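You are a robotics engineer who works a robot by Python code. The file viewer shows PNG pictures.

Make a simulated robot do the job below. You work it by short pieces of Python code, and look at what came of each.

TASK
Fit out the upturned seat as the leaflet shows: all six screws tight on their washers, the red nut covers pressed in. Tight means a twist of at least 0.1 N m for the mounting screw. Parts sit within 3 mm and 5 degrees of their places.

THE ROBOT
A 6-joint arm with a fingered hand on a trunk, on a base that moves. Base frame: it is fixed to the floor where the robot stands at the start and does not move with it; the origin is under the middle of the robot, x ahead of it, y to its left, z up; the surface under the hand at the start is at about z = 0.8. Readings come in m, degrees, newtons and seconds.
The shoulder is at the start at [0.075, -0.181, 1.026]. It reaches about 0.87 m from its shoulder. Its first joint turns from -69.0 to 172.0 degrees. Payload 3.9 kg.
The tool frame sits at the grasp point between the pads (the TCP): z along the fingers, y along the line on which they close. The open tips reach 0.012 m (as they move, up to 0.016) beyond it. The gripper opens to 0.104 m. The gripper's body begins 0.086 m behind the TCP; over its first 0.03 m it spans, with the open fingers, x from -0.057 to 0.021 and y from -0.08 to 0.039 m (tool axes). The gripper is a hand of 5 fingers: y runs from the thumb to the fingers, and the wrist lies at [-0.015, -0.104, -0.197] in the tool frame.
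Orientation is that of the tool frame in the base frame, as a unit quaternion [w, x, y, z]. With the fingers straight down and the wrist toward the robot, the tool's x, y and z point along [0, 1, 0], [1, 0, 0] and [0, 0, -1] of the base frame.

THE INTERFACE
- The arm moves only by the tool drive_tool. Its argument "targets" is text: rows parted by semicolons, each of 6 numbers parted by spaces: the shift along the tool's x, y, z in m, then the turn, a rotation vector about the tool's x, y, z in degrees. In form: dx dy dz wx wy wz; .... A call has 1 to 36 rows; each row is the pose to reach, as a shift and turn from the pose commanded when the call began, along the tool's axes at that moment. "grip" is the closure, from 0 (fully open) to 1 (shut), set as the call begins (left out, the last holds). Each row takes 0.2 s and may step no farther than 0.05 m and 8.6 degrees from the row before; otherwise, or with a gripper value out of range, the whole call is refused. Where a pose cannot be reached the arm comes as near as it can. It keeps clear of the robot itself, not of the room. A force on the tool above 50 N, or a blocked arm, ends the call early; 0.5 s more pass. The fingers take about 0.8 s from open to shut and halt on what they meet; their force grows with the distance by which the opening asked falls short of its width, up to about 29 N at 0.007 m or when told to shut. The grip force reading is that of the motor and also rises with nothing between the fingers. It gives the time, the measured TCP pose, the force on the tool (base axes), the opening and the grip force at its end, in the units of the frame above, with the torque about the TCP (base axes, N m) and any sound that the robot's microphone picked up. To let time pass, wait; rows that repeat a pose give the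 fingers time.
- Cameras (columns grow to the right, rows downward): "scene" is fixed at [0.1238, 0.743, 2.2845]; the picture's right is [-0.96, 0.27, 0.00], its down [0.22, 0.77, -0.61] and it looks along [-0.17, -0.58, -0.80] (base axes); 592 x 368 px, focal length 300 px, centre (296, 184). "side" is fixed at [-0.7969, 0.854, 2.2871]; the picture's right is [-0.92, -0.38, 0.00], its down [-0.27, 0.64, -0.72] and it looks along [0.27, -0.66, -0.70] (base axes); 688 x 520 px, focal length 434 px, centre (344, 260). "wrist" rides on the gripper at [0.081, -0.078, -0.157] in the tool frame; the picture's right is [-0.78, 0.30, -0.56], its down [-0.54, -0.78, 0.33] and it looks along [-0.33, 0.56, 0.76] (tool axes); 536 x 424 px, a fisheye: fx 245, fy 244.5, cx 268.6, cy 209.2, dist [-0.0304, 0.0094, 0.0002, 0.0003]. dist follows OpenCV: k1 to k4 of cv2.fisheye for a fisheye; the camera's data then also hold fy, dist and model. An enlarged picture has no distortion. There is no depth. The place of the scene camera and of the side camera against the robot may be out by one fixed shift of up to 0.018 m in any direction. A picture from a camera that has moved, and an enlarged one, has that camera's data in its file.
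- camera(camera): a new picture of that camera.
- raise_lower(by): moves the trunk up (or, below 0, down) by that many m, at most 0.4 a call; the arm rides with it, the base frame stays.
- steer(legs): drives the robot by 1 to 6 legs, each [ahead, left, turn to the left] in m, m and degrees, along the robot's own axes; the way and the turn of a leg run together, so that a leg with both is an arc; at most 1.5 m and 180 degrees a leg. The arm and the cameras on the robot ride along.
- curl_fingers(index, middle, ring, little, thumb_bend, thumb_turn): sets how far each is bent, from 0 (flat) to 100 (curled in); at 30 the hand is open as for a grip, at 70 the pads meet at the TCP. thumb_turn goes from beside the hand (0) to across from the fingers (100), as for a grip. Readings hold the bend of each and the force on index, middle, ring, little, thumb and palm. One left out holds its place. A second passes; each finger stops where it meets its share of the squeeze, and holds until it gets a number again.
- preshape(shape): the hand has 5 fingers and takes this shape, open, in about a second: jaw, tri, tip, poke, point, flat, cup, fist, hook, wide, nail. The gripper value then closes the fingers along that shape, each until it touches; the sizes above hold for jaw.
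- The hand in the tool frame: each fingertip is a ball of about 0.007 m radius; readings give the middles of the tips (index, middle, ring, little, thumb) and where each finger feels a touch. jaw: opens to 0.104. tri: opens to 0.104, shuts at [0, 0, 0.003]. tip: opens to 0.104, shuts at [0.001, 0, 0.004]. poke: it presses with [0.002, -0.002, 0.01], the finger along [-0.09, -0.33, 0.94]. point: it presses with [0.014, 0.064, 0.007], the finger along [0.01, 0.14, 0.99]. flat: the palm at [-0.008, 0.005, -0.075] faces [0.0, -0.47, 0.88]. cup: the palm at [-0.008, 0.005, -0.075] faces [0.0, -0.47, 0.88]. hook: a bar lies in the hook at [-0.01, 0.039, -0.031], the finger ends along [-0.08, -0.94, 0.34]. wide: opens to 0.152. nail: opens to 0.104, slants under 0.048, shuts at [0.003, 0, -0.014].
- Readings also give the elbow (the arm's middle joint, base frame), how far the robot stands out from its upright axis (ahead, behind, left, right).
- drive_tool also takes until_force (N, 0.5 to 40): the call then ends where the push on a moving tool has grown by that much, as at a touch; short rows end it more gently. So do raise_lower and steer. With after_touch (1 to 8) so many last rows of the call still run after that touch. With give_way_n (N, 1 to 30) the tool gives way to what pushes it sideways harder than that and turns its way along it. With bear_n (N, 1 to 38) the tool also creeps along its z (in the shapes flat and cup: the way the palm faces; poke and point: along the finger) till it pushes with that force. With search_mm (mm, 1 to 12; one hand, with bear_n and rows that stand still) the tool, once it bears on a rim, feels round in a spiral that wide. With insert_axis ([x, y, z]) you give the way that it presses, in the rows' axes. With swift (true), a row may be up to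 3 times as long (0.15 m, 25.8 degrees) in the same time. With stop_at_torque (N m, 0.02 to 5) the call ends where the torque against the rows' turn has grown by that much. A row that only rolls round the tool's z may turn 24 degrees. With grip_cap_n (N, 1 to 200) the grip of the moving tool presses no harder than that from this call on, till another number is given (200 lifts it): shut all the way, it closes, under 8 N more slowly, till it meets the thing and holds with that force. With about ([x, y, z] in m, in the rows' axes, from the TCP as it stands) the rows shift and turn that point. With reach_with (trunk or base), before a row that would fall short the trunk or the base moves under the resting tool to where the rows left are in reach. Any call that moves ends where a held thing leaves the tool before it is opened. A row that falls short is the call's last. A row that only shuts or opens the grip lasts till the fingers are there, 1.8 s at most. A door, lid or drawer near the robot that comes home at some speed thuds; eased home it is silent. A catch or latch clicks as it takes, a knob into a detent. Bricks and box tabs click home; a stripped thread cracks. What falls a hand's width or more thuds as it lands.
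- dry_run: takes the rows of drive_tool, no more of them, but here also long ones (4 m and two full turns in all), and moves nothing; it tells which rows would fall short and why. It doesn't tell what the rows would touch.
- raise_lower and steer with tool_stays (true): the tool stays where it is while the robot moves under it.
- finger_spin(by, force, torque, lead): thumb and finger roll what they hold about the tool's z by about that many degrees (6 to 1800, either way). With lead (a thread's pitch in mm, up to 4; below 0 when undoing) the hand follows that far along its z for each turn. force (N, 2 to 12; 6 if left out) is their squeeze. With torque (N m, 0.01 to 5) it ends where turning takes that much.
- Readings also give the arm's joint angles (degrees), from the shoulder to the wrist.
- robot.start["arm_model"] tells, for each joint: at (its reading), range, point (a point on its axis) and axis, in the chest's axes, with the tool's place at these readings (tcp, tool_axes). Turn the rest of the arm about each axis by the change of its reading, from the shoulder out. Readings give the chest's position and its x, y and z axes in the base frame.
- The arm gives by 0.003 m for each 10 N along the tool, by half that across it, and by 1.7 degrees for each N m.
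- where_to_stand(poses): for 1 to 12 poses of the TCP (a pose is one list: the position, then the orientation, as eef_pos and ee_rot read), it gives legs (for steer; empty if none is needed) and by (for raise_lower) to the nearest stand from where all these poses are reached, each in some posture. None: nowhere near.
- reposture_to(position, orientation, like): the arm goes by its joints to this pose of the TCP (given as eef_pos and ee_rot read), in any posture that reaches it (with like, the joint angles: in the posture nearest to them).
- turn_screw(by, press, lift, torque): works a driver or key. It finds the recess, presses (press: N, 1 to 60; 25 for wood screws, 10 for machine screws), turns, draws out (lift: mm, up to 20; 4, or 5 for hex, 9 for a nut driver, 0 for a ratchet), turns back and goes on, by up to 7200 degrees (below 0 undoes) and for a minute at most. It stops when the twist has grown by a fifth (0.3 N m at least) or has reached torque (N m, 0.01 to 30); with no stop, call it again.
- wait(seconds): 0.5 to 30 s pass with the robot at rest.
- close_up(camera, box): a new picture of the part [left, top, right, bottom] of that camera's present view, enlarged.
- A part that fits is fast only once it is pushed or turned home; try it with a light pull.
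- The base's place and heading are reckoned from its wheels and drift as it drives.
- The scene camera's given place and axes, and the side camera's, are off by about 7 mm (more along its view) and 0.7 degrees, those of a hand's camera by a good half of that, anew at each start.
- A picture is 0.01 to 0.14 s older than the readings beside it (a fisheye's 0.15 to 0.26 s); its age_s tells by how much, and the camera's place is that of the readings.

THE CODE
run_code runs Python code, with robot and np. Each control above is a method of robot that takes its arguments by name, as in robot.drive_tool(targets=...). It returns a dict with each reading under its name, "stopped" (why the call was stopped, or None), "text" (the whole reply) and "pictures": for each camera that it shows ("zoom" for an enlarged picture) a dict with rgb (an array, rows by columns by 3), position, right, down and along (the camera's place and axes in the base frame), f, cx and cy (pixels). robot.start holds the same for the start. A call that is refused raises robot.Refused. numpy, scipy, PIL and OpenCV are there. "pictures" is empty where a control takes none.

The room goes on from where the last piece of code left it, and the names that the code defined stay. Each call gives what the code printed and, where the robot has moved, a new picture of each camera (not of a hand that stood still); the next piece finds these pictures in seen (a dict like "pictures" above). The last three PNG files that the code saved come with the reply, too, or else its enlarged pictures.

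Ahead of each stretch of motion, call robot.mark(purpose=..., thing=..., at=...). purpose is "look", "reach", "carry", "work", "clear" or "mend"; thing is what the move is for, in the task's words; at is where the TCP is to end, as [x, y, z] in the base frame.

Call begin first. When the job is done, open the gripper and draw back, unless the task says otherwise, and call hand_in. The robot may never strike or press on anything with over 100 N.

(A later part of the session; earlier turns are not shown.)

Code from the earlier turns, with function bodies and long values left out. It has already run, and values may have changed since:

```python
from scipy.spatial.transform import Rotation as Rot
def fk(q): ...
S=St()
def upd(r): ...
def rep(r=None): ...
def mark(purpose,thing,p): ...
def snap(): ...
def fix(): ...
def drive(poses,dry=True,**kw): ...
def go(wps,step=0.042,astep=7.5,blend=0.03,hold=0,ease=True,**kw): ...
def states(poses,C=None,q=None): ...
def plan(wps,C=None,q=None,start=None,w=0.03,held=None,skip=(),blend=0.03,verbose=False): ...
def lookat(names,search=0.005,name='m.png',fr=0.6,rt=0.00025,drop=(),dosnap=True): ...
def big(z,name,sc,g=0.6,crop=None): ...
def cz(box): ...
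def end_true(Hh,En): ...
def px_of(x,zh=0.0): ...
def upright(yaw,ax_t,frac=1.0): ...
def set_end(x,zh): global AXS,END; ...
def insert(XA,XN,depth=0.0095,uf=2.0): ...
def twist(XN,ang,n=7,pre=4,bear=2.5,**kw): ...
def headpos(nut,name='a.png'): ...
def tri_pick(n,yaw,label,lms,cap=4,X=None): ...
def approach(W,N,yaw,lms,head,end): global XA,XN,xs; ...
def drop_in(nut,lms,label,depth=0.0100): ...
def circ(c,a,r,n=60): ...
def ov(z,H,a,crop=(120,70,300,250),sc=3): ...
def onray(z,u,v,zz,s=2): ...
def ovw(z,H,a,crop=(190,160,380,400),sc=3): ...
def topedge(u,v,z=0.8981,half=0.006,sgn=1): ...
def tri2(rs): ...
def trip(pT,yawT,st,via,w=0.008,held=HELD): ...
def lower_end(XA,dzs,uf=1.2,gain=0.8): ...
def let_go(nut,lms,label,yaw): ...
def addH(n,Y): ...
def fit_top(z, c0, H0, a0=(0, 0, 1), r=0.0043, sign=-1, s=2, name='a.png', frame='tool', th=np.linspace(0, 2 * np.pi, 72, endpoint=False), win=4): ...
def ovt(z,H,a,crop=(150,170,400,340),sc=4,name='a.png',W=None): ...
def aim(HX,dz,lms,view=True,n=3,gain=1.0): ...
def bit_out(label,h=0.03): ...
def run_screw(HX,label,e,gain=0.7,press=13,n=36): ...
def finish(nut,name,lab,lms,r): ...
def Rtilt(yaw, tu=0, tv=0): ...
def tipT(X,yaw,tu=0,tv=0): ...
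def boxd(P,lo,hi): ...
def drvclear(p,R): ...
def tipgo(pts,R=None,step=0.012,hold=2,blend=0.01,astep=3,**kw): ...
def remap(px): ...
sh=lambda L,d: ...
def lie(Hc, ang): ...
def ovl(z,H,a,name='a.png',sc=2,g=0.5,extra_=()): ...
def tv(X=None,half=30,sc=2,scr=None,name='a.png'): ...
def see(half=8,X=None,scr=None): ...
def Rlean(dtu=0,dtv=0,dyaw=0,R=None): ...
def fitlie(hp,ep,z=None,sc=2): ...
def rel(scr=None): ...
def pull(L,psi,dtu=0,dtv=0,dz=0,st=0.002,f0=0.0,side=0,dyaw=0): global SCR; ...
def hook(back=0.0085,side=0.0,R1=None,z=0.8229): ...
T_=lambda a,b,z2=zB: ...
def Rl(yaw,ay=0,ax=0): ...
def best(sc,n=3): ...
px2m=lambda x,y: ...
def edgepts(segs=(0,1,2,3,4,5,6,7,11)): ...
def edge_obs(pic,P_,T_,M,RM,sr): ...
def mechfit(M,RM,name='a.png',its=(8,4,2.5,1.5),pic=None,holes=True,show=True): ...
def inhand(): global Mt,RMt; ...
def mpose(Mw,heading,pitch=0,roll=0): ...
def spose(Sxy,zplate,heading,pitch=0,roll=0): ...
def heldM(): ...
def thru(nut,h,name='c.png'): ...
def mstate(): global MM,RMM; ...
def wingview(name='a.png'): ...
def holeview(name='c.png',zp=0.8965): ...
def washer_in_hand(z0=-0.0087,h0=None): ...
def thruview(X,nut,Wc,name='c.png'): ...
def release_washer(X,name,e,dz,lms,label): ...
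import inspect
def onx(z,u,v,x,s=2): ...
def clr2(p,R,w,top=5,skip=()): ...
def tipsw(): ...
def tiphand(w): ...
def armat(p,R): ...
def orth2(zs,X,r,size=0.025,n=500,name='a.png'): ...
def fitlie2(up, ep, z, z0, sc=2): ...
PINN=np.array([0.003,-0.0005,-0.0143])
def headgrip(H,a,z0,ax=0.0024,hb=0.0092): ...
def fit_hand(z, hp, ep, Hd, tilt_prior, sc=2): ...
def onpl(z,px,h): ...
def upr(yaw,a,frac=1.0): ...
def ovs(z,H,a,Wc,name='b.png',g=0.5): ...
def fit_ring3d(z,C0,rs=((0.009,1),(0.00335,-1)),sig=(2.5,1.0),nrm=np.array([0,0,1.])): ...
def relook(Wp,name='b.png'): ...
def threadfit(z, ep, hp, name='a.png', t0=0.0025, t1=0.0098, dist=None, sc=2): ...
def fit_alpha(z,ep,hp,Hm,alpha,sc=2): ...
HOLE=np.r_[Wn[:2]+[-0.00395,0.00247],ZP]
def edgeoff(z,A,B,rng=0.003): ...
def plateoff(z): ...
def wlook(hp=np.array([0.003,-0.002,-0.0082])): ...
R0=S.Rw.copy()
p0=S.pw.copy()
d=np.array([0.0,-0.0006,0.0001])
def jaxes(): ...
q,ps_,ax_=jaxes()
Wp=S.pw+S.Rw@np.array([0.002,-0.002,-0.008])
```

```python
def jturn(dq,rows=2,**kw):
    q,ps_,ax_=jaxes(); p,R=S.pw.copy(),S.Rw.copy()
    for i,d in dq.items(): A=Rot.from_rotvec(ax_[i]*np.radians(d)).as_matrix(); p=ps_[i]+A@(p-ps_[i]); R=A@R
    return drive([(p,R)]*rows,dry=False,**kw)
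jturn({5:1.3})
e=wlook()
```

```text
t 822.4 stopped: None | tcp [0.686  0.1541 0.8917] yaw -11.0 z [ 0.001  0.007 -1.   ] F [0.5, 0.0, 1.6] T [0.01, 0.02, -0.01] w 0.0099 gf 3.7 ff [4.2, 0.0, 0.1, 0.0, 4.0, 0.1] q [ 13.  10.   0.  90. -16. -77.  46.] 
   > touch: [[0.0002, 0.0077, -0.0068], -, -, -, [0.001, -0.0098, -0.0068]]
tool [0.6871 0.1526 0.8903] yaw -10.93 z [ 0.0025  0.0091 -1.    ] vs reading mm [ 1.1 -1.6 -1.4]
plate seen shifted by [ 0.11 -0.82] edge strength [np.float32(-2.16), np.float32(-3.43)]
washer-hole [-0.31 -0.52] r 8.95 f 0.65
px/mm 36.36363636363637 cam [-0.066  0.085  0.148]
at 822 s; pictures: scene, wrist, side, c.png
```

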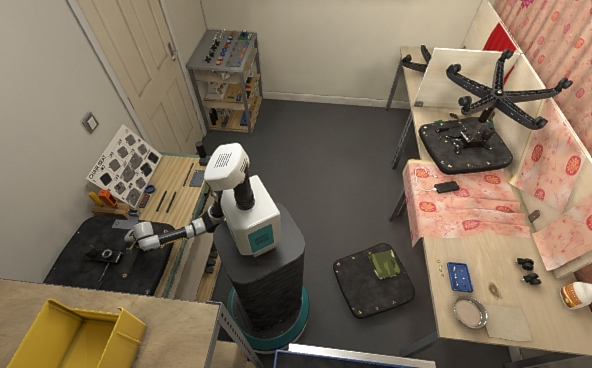

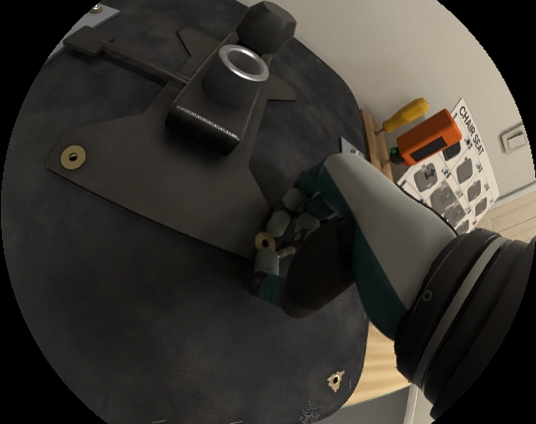

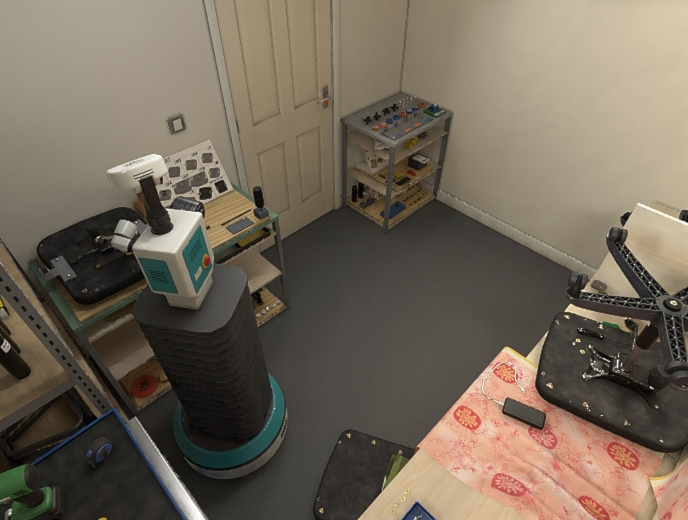

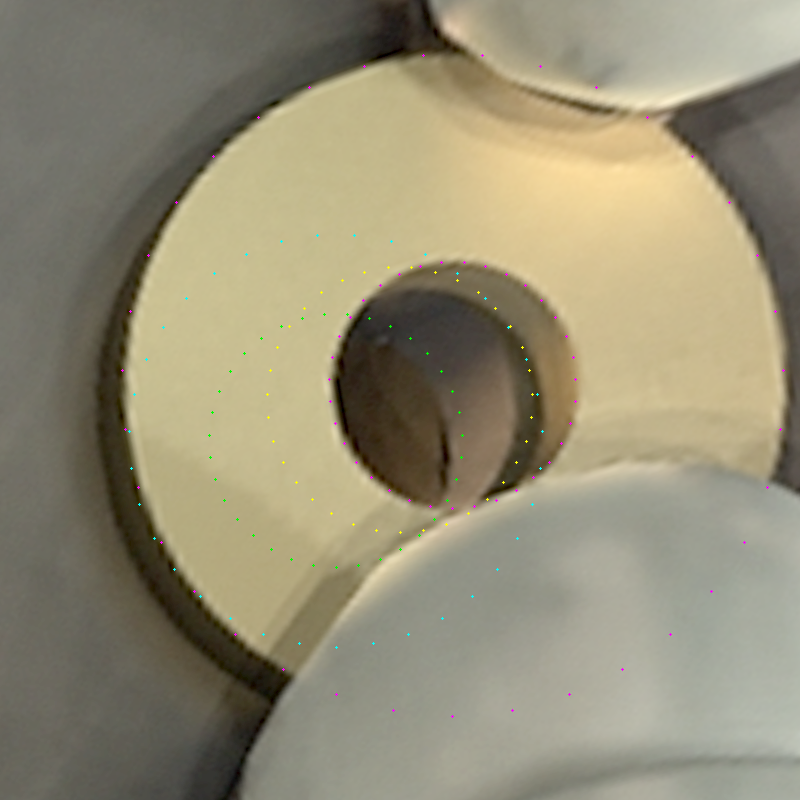

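```python
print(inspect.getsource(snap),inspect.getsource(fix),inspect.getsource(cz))
print({k:v for k,v in S.pic.items() if k!='rgb'})
r=upd(robot.wait(seconds=0.5)); rep()
e=wlook()
```

```text
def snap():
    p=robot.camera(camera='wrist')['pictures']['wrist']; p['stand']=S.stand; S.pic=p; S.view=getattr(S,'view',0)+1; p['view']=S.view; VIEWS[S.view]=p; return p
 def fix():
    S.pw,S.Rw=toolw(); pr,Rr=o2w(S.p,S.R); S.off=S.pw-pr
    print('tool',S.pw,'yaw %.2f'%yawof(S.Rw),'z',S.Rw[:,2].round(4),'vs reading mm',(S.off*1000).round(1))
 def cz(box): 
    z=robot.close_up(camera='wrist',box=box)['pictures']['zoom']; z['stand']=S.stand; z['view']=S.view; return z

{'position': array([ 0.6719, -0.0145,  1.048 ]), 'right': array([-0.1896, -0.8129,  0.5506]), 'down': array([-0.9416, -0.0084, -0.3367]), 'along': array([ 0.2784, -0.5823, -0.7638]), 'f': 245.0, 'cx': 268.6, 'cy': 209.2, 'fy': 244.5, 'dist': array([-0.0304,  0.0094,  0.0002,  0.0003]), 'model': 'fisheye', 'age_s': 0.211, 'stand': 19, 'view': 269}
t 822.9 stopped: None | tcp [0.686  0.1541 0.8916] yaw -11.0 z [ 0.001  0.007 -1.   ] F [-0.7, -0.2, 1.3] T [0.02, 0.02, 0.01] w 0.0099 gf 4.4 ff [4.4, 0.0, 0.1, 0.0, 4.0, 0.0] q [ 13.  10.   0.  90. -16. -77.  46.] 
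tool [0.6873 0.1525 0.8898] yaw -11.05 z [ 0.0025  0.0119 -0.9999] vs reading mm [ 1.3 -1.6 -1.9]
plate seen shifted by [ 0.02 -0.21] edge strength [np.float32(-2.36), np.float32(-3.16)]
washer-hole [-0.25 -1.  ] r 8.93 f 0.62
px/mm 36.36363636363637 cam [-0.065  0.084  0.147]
at 823 s; pictures: scene, wrist, side, c.png
```

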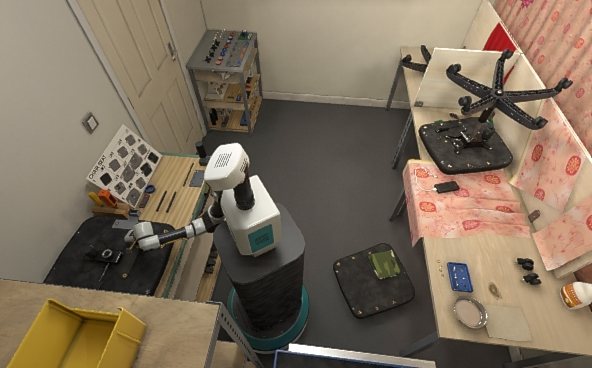

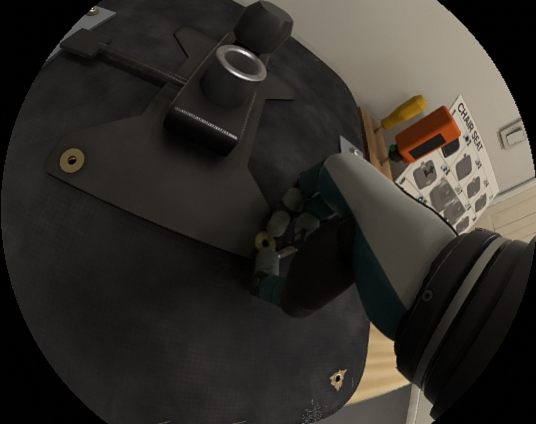

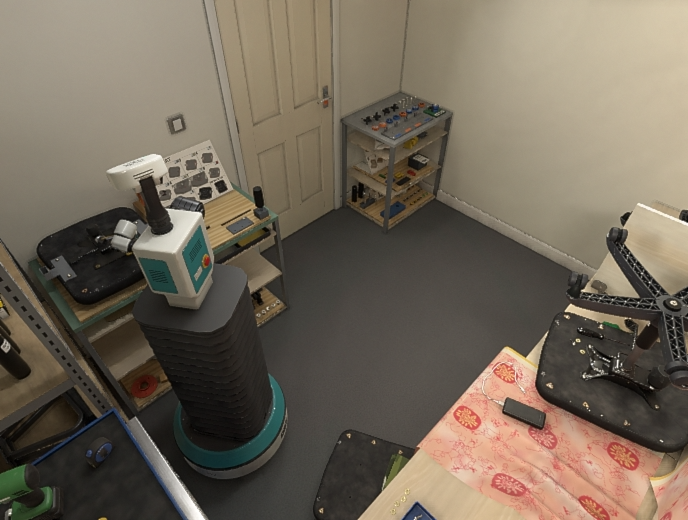

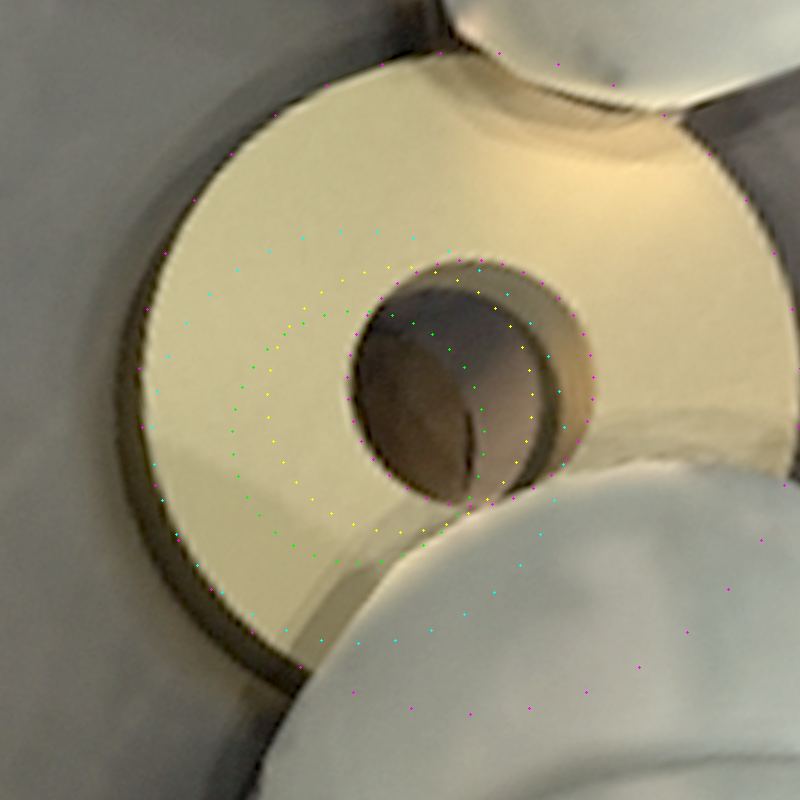

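```python
R0=S.Rw.copy(); p0=S.pw.copy(); d=np.array([0.00025,0.001,0.0002])
drive([(p0+d,R0)]*5,dry=False)
e=wlook()
```

```text
t 824.0 stopped: None | tcp [0.6861 0.1544 0.891 ] yaw -11.0 z [ 0.001  0.007 -1.   ] F [0.1, 0.3, -0.8] T [-0.02, 0.01, -0.02] w 0.0098 gf 3.9 ff [3.8, 0.0, 0.0, 0.1, 3.8, 0.0] q [ 14.  10.   0.  90. -16. -77.  46.] 
   > mean force: [-0.24, 0.07, 0.19]
   > touch: [[-0.0008, 0.0076, -0.0071], -, -, -, [0.0007, -0.0097, -0.0072]]
tool [0.6886 0.1549 0.8899] yaw -10.88 z [ 0.0013  0.0094 -1.    ] vs reading mm [ 2.5  0.5 -1.1]
plate seen shifted by [0.62 0.49] edge strength [np.float32(-2.35), np.float32(-3.05)]
washer-hole [0.39 0.66] r 8.96 f 0.67
px/mm 36.36363636363637 cam [-0.065  0.086  0.147]
at 824 s; pictures: scene, wrist, side, c.png
```

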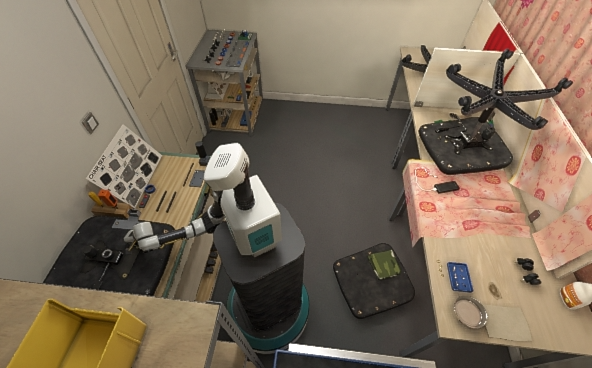

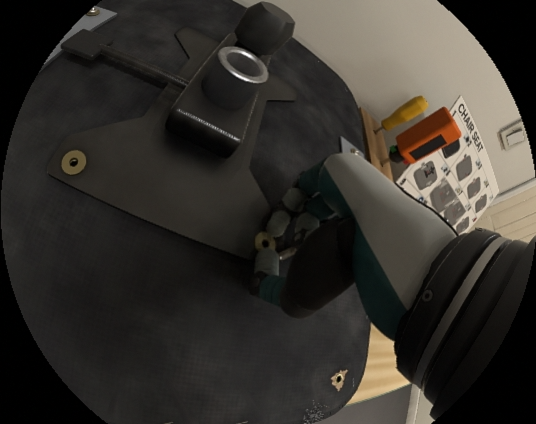

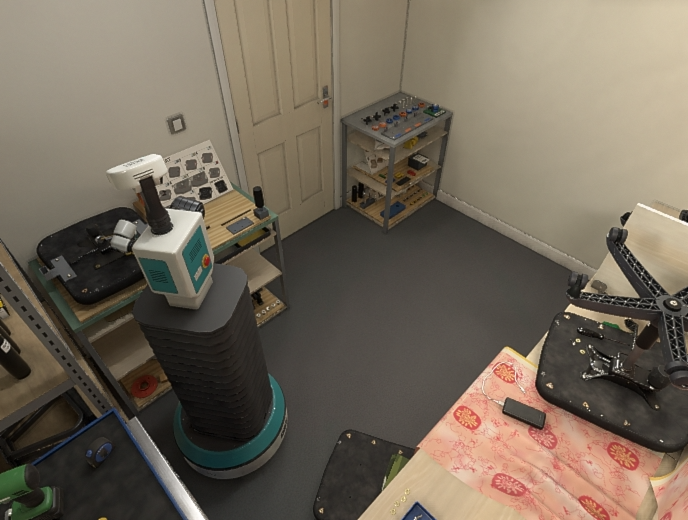

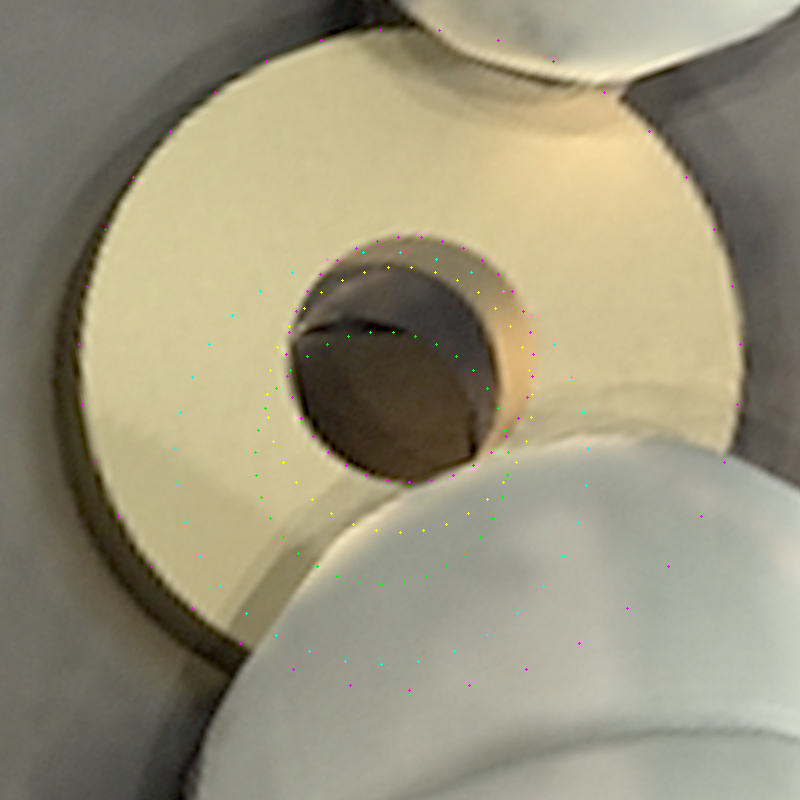

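```python
R0=S.Rw.copy(); p0=S.pw.copy(); d=np.array([-0.00035,-0.0006,0.0])
drive([(p0+d,R0)]*5,dry=False)
e=wlook()
```

```text
t 825.1 stopped: None | tcp [0.6861 0.1543 0.8911] yaw -11.0 z [ 0.001  0.004 -1.   ] F [0.9, -0.1, -0.4] T [-0.02, 0.02, -0.02] w 0.0098 gf 4.0 ff [3.8, 0.0, 0.1, 0.1, 3.8, 0.0] q [ 14.  10.   0.  90. -16. -77.  46.] 
   > mean force: [0.11, 0.16, 0.0]
   > touch: [[0.0001, 0.0073, -0.0066], -, -, -, [0.0014, -0.01, -0.0063]]
tool [0.6886 0.1547 0.89  ] yaw -10.88 z [ 0.0015  0.0093 -1.    ] vs reading mm [ 2.5  0.5 -1.1]
plate seen shifted by [0.58 0.5 ] edge strength [np.float32(-2.33), np.float32(-3.02)]
washer-hole [0.54 0.46] r 8.97 f 0.67
px/mm 36.36363636363637 cam [-0.064  0.085  0.147]
at 825 s; pictures: scene, wrist, side, c.png
```

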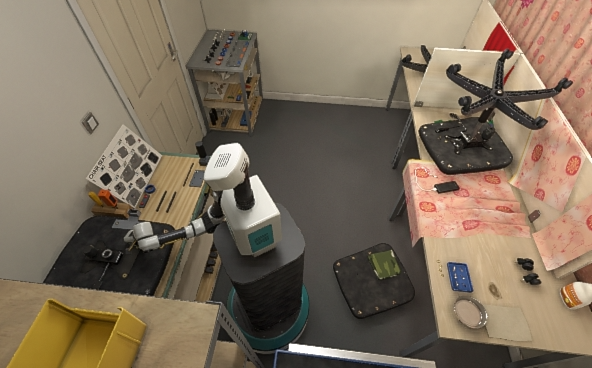

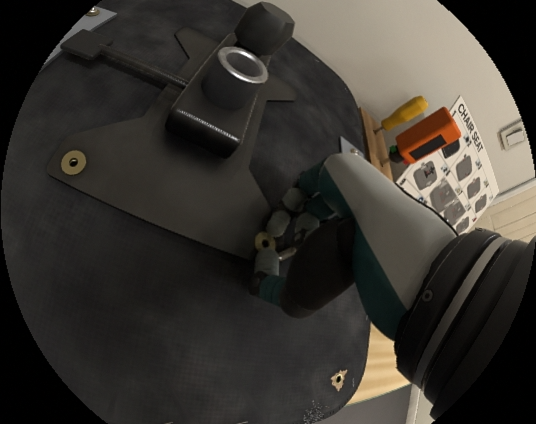

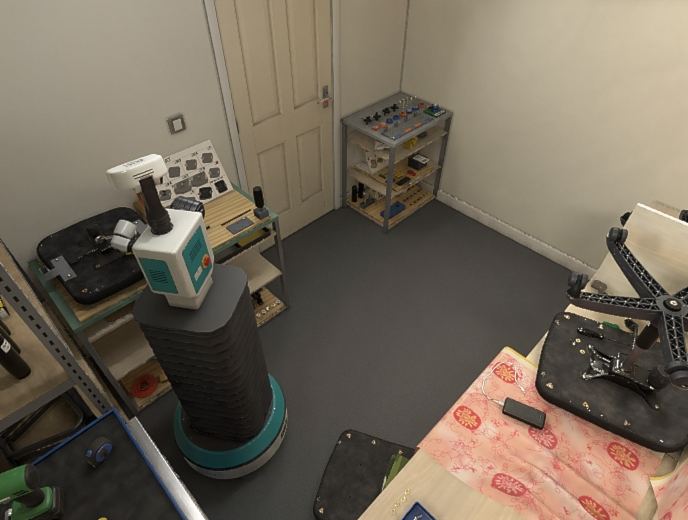

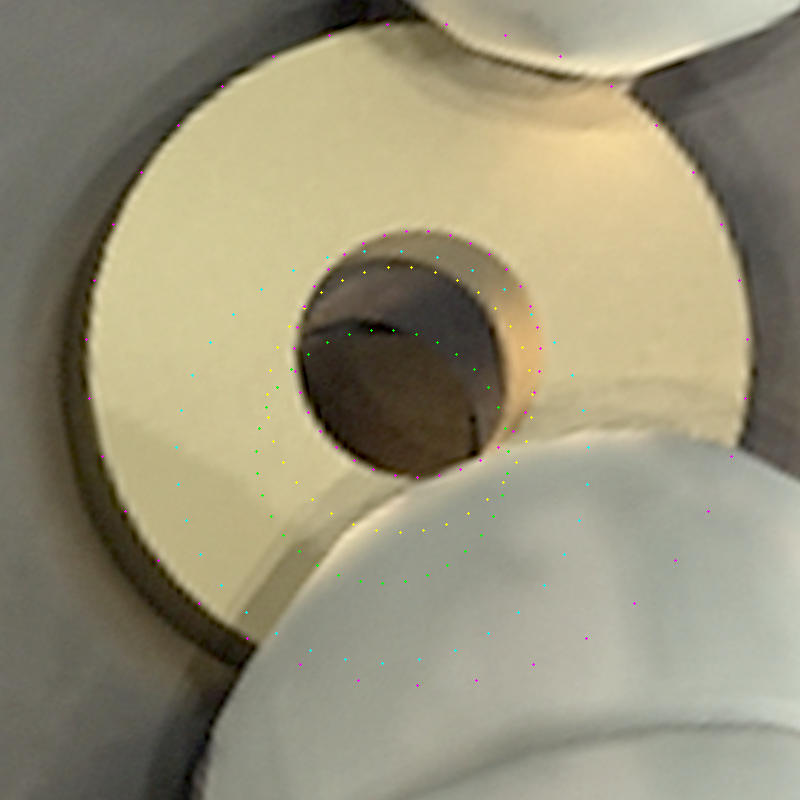

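```python
q,ps_,ax_=jaxes(); A=Rot.from_rotvec(ax_[5]*np.radians(-1.1)).as_matrix(); p=ps_[5]+A@(S.pw-ps_[5])+[0.00015,0.0004,0.0001]
drive([(p,A@S.Rw)]*5,dry=False)
e=wlook()
```

```text
t 826.2 stopped: None | tcp [0.6857 0.1532 0.8916] yaw -10.3 z [ 0. -0. -1.] F [0.3, -0.5, 0.4] T [-0.04, -0.04, 0.0] w 0.0098 gf 4.3 ff [3.8, 0.0, 0.0, 0.1, 3.8, 0.1] q [ 14.  10.   0.  90. -16. -77.  45.] 
   > mean force: [0.03, -0.15, 0.19]
   > touch: [[0.0002, 0.0066, -0.0067], -, -, -, [0.0007, -0.0098, -0.007]]
tool [0.6879 0.154  0.8902] yaw -10.27 z [ 0.0013  0.0022 -1.    ] vs reading mm [ 2.2  0.8 -1.4]
plate seen shifted by [0.06 0.43] edge strength [np.float32(-2.38), np.float32(-3.13)]
washer-hole [ 0.29 -0.28] r 9.02 f 0.64
px/mm 36.36363636363637 cam [-0.066  0.085  0.147]
at 826 s; pictures: scene, wrist, side, c.png
```

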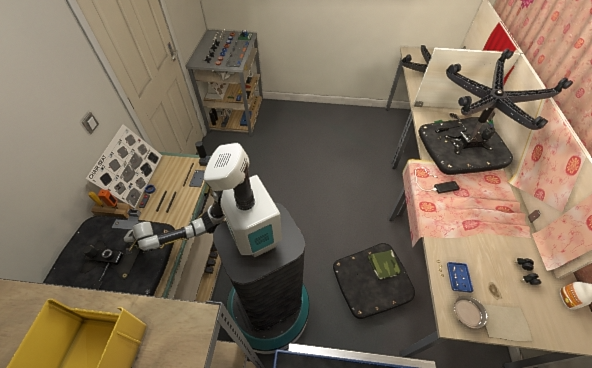

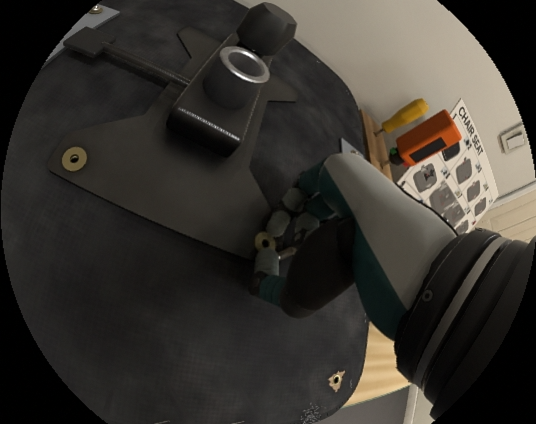

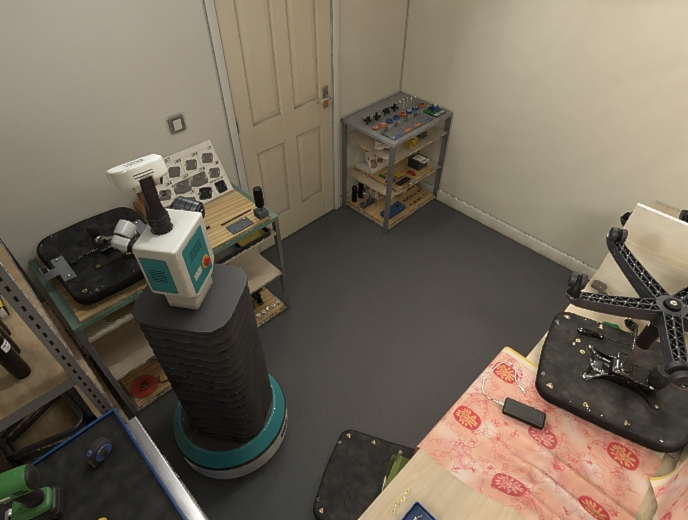

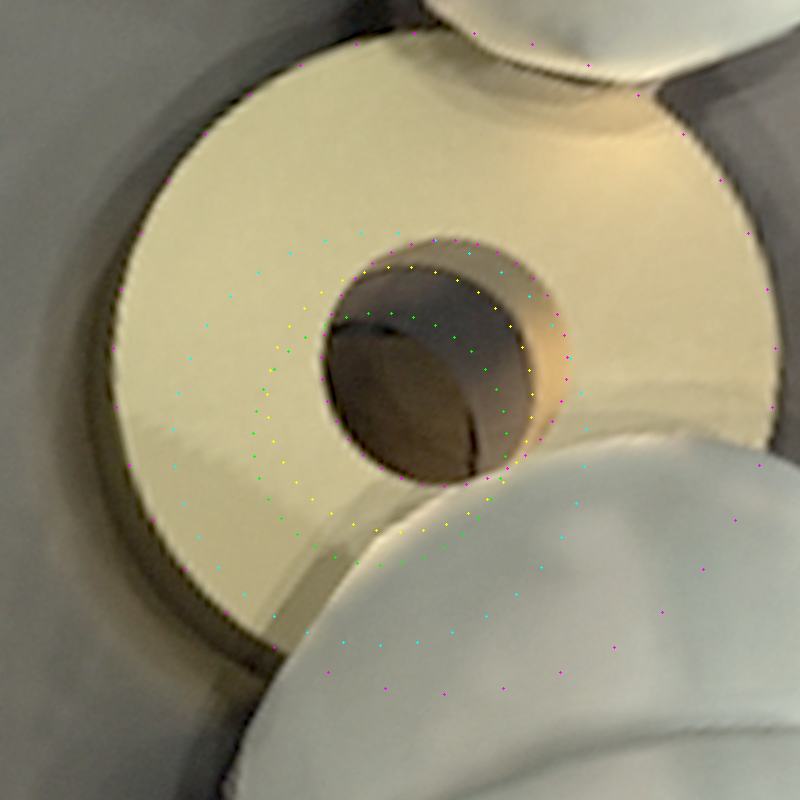

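```python
R0=S.Rw.copy(); p0=S.pw.copy(); mark('clear','washer on the mechanism\'s right hole',p0+[0,0,0.012])
drive([(p0,R0)],dry=False,grip=0.81)
drive([(p0+[0,0,z],R0) for z in(0.003,0.008,0.012,0.012,0.012,0.012)],dry=False)
e=wlook(S.Rw.T@(HOLE+[0,0,0.0016]-S.pw))
S.zt=cz([235,205,315,285]); big(S.zt,'a.png',2,0.5)
```

```text
t 827.6 stopped: None | tcp [0.6857 0.1532 0.8916] yaw -10.3 z [ 0. -0. -1.] F [-0.4, -0.4, 0.5] T [-0.05, -0.02, 0.0] w 0.0206 gf 0.1 ff [0.0, 0.1, 0.1, 0.1, 0.1, 0.1] q [ 14.  10.   0.  90. -16. -77.  45.] 
   > mean force: [-0.15, 0.14, 0.02]
t 828.9 stopped: None | tcp [0.6856 0.1539 0.9014] yaw -10.3 z [ 0. -0. -1.] F [0.3, 0.4, -1.0] T [0.0, -0.01, 0.02] w 0.0205 gf 0.1 ff [0.0, 0.0, 0.0, 0.0, 0.0, 0.0] q [ 14.  10.   0.  92. -16. -79.  44.] 
   > mean force: [0.19, -0.18, 0.24]
tool [0.6854 0.1533 0.9014] yaw -10.22 z [-0.0008  0.0007 -1.    ] vs reading mm [-0.2 -0.7 -0. ]
plate seen shifted by [-1.02  0.34] edge strength [np.float32(-2.26), np.float32(-3.08)]
washer-hole [-0.05 -0.26] r 8.93 f 0.79
px/mm 36.36363636363637 cam [-0.067  0.085  0.158]
at 829 s; pictures: scene, wrist, side, c.png, a.png
```

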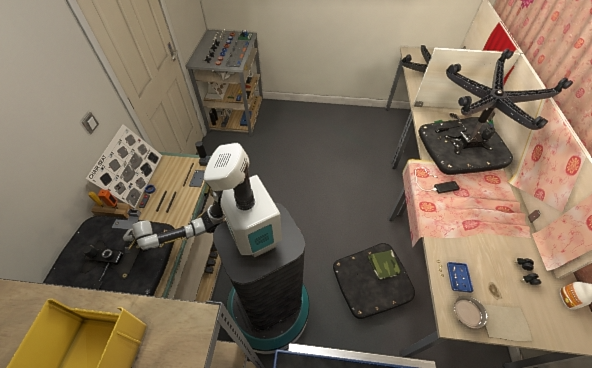

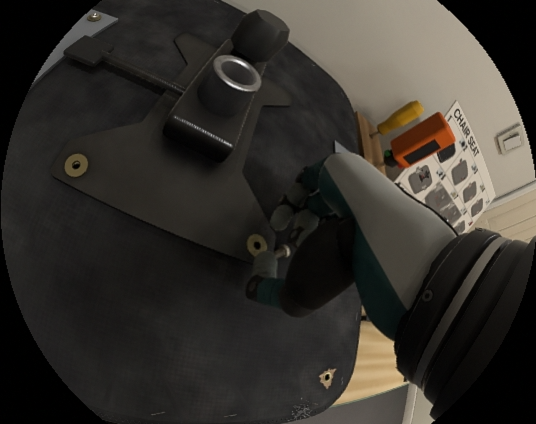

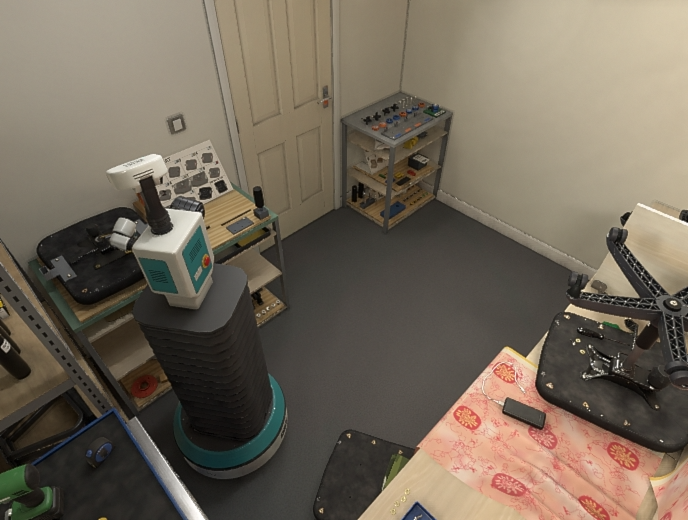

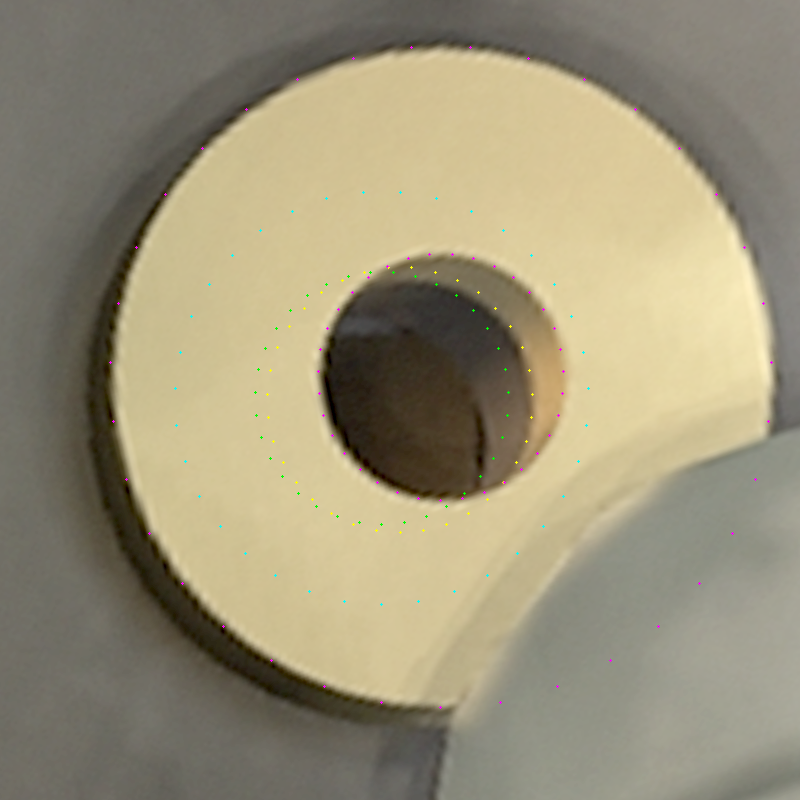

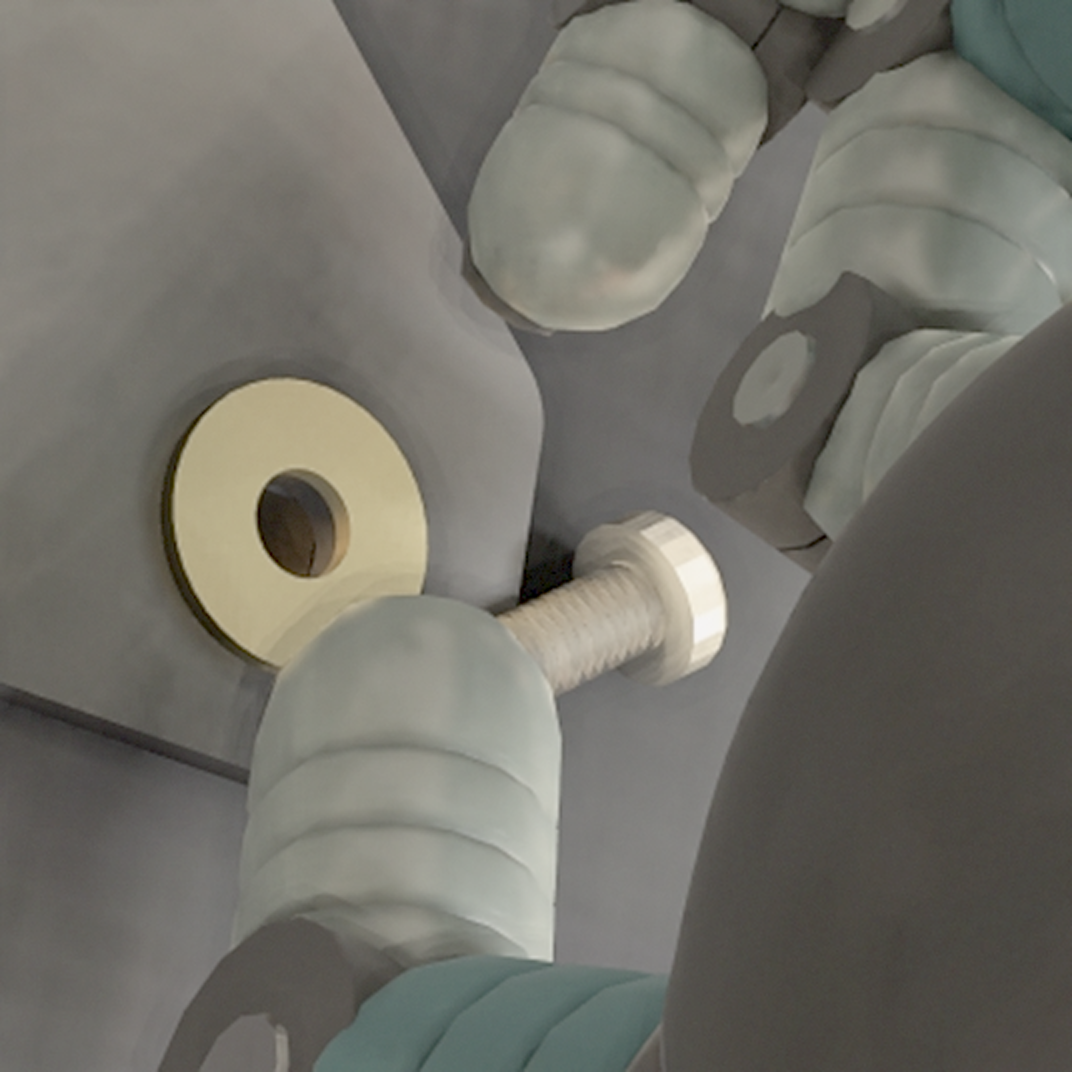

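```python
U=onray(S.zt,637,603,0.8996,2); Q=onray(S.zt,535,650,0.8995,2); d=Q-U; hdg=np.degrees(np.arctan2(d[1],d[0])); print(U,hdg)
hdg=124.; al=np.array([np.cos(np.radians(hdg)),np.sin(np.radians(hdg)),-0.02]); Hl=U-al*0.0044
ovl(S.zt,Hl,al,name='a.png')
Rp=Rl(hdg-90,32,-3); Gp=Hl+al*0.0024; Gp[2]=0.894+0.0092; Pp=Gp-Rp@PINN; print(clr2(Pp,Rp,0.011,top=3))
wps=[(S.pw+[0.001,-0.008,0.004],Rl(5,10)),(Pp+[0,0,0.012],Rp),(Pp+[0,0,0.004],Rp)]; print(plan(wps,w=0.011,blend=0.005))
mark('reach','screw for the mechanism, by its head',Pp)
go(wps,step=0.012,astep=7.5,blend=0.005,hold=3)
lookat(['CR','CL','HLn2'])
S.zt=cz([232,205,308,281]); ovl(S.zt,Hl,al,name='b.png',extra_=tipsw()); print(S.r['fingertips'],'want',Pp)
```

```text
[0.6877 0.1341 0.8996] 127.2565944450511
seat 4.3(rDIP), mbox 47.2(iPIP), tubeR 62.6(heel2)
n 9 margin 36 err 0.0001 elbow_z 1.02 maxdq 14 det -32..-21 q [  7.  42.   0.  84.  75. -54.  -3.]
    seat 0.003(tip@8), tubeR 0.041(hand9@8), mbox 0.045(hand3@0), sock 0.070(hand7@0)
t 831.6 stopped: None | tcp [0.6883 0.1386 0.8957] yaw 33.3 z [-0.258  0.465 -0.847] F [0.3, -1.0, -0.5] T [0.01, 0.0, -0.04] w 0.0205 gf 0.0 ff [0.0, 0.0, 0.0, 0.0, 0.0, 0.0] q [  7.  42.   0.  86.  74. -54.  -1.] 
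   > mean force: [0.49, -0.04, -0.02]
CL [-0.4  1.3] r3.57 f0.71 | HLn2 [-0.5 -0.8] r4.27 f0.86 | 
used ['CL', 'HLn2'] | cmd [0.6871 0.1373 0.8935]
dc [0.11 6.77 2.54 4.1  6.98 2.63] sd [0.38 0.34 0.71 0.85 0.74 1.09] rms mm 0.06 tips [1.8 0.6 1.1] T [ 1.3 -3.5  0.  -0.  -0.  16.3]
 view 275 dv [ 0.16  0.16 -0.38 -0.71 -0.43 -0.07] rms 0.01 2
tool [0.6879 0.1373 0.895 ] yaw 33.36 z [-0.2575  0.4683 -0.8452] vs reading mm [-0.4 -1.3 -0.8]
[[0.0023, 0.0173, -0.0137], [-0.0087, -0.0043, -0.0489], [-0.0253, -0.0074, -0.0551], [-0.0364, -0.0082, -0.0624], [0.0032, -0.0187, -0.0148]] want [0.6871 0.1373 0.8895]
at 832 s; pictures: scene, wrist, side, a.png, m.png, b.png
```

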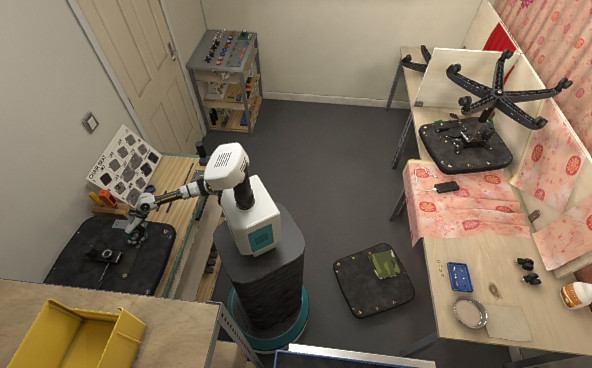

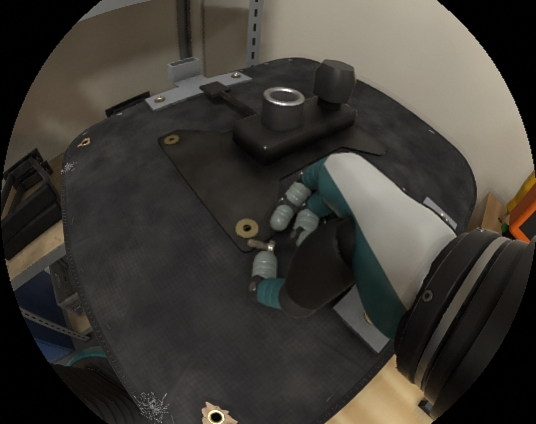

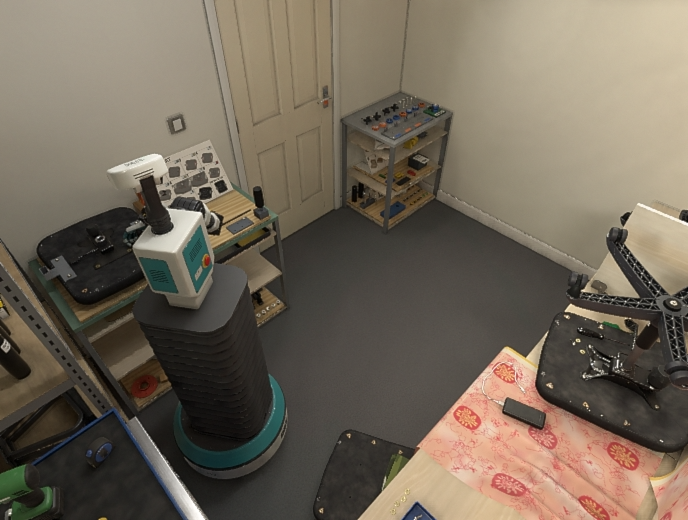

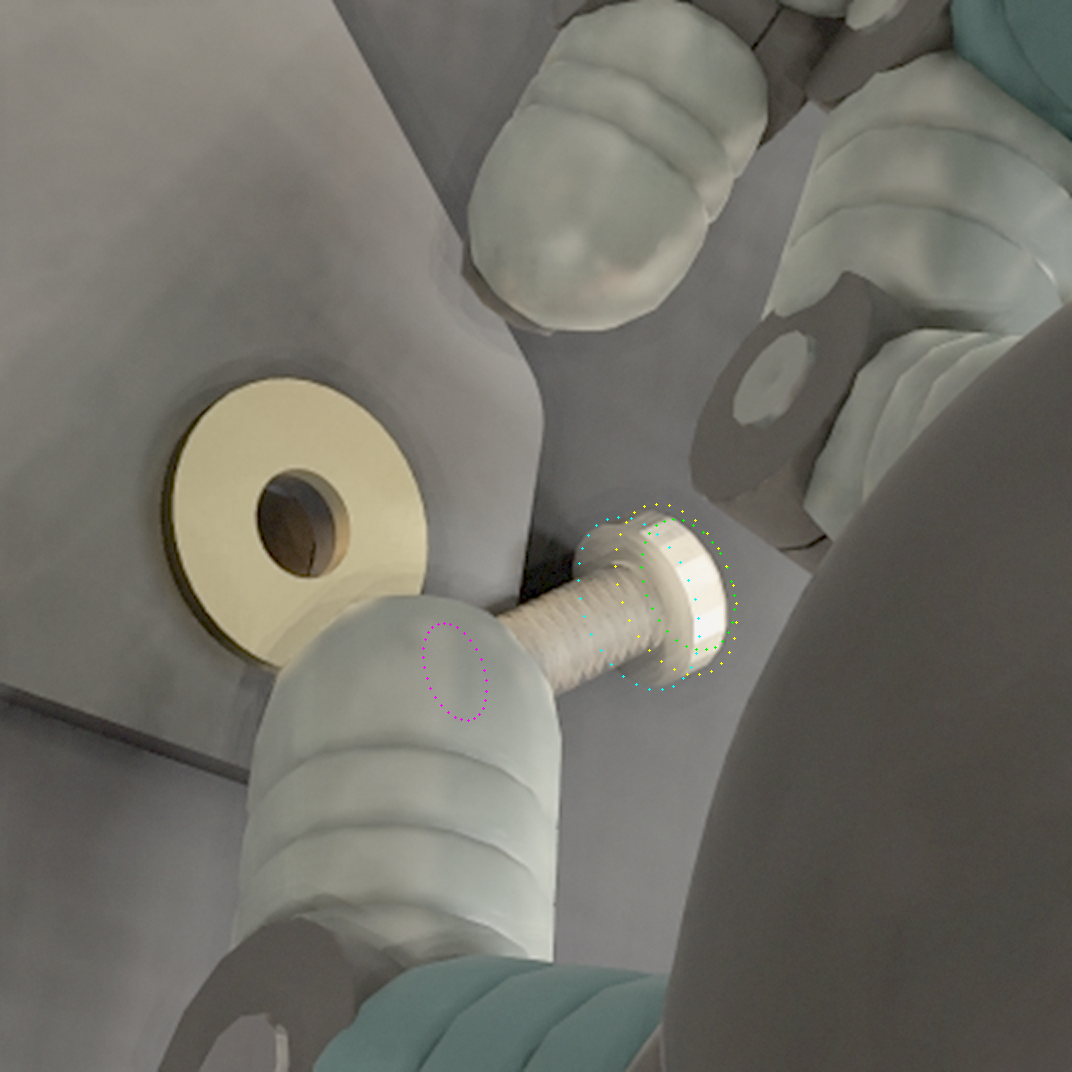

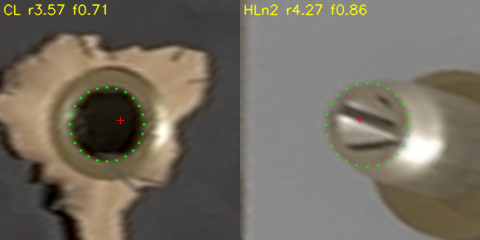

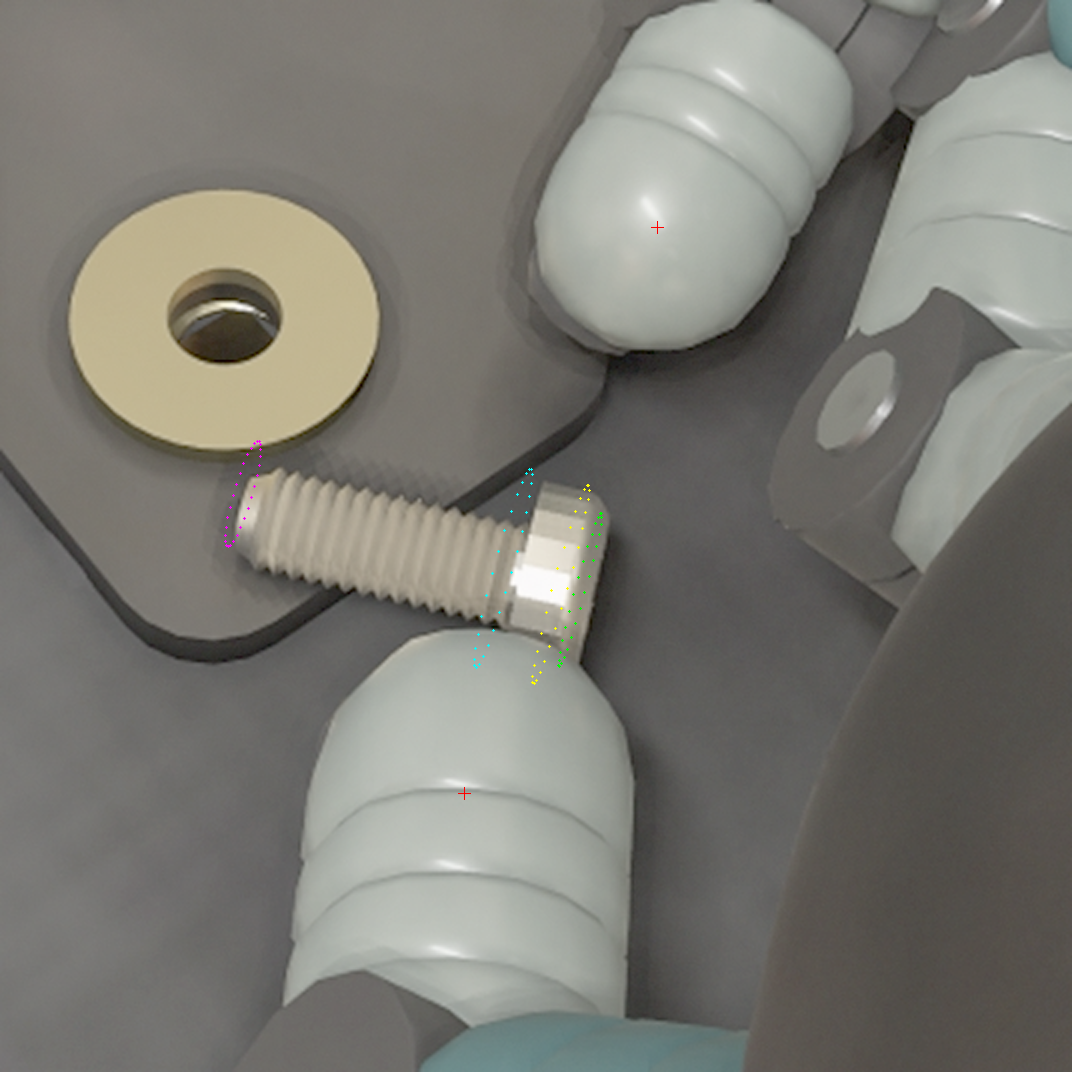

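```python
U=onray(S.zt,518,577,0.8996,2); Q=onray(S.zt,245,516,0.8993,2); d=Q-U; hdg=np.degrees(np.arctan2(d[1],d[0])); print(U,hdg,np.linalg.norm(d))
al=np.array([np.cos(np.radians(hdg)),np.sin(np.radians(hdg)),-0.02]); Hl=U-al*0.0044
PING=np.array([0.0035,-0.002,-0.0143])
Rp=Rl(hdg-90,32,-3); Gp=Hl+al*0.0024; Gp[2]=0.894+0.0092; Pp=Gp-Rp@PING
drive([(Pp+[0,0,0.003],Rp),(Pp+[0,0,0.001],Rp)]+[(Pp,Rp)]*4,dry=False)
lookat(['CR','CL','HLn2'])
S.zt=cz([232,205,308,281]); ovl(S.zt,Hl,al,name='b.png',extra_=tipsw()); print(S.r['fingertips'],'want',Pp)
```

```text
[0.688  0.1331 0.8996] 127.71087146109062 0.015492822143291791
t 833.3 stopped: None | tcp [0.6895 0.1379 0.8896] yaw 36.8 z [-0.283  0.444 -0.85 ] F [0.8, -0.8, 2.0] T [-0.01, -0.02, 0.0] w 0.0197 gf 0.1 ff [2.2, 0.1, 0.0, 0.0, 0.0, 0.0] q [ 10.  41.   0.  82.  77. -58.  -7.] 
   > mean force: [-0.01, -0.22, 0.94]
   > touch: [[-0.0003, 0.0118, -0.0081], -, -, -, -]
CR [-0.2 -0.3] r3.61 f0.86 | CL [-0.3  0.1] r3.52 f0.72 | HLn2 [0.1 0.7] r4.26 f0.75 | 
used ['CR', 'CL', 'HLn2'] | cmd [0.6886 0.1368 0.8893]
dc [0.11 6.77 2.54 4.09 6.97 2.62] sd [0.38 0.34 0.7  0.85 0.74 1.09] rms mm 0.06 tips [1.8 0.6 1.1] T [ 1.3 -3.5  0.  -0.  -0.  16.4]
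 view 276 dv [ 0.22  0.34 -0.1  -0.33  0.17 -0.03] rms 0.03 3
tool [0.6893 0.1368 0.8888] yaw 36.81 z [-0.2827  0.4458 -0.8493] vs reading mm [-0.2 -1.1 -0.8]
[[0.0037, 0.0167, -0.0138], [-0.0087, -0.0043, -0.0489], [-0.0253, -0.0074, -0.0551], [-0.0364, -0.0082, -0.0624], [0.0025, -0.0167, -0.0159]] want [0.6886 0.1368 0.8893]
at 833 s; pictures: scene, wrist, side, m.png, b.png
```

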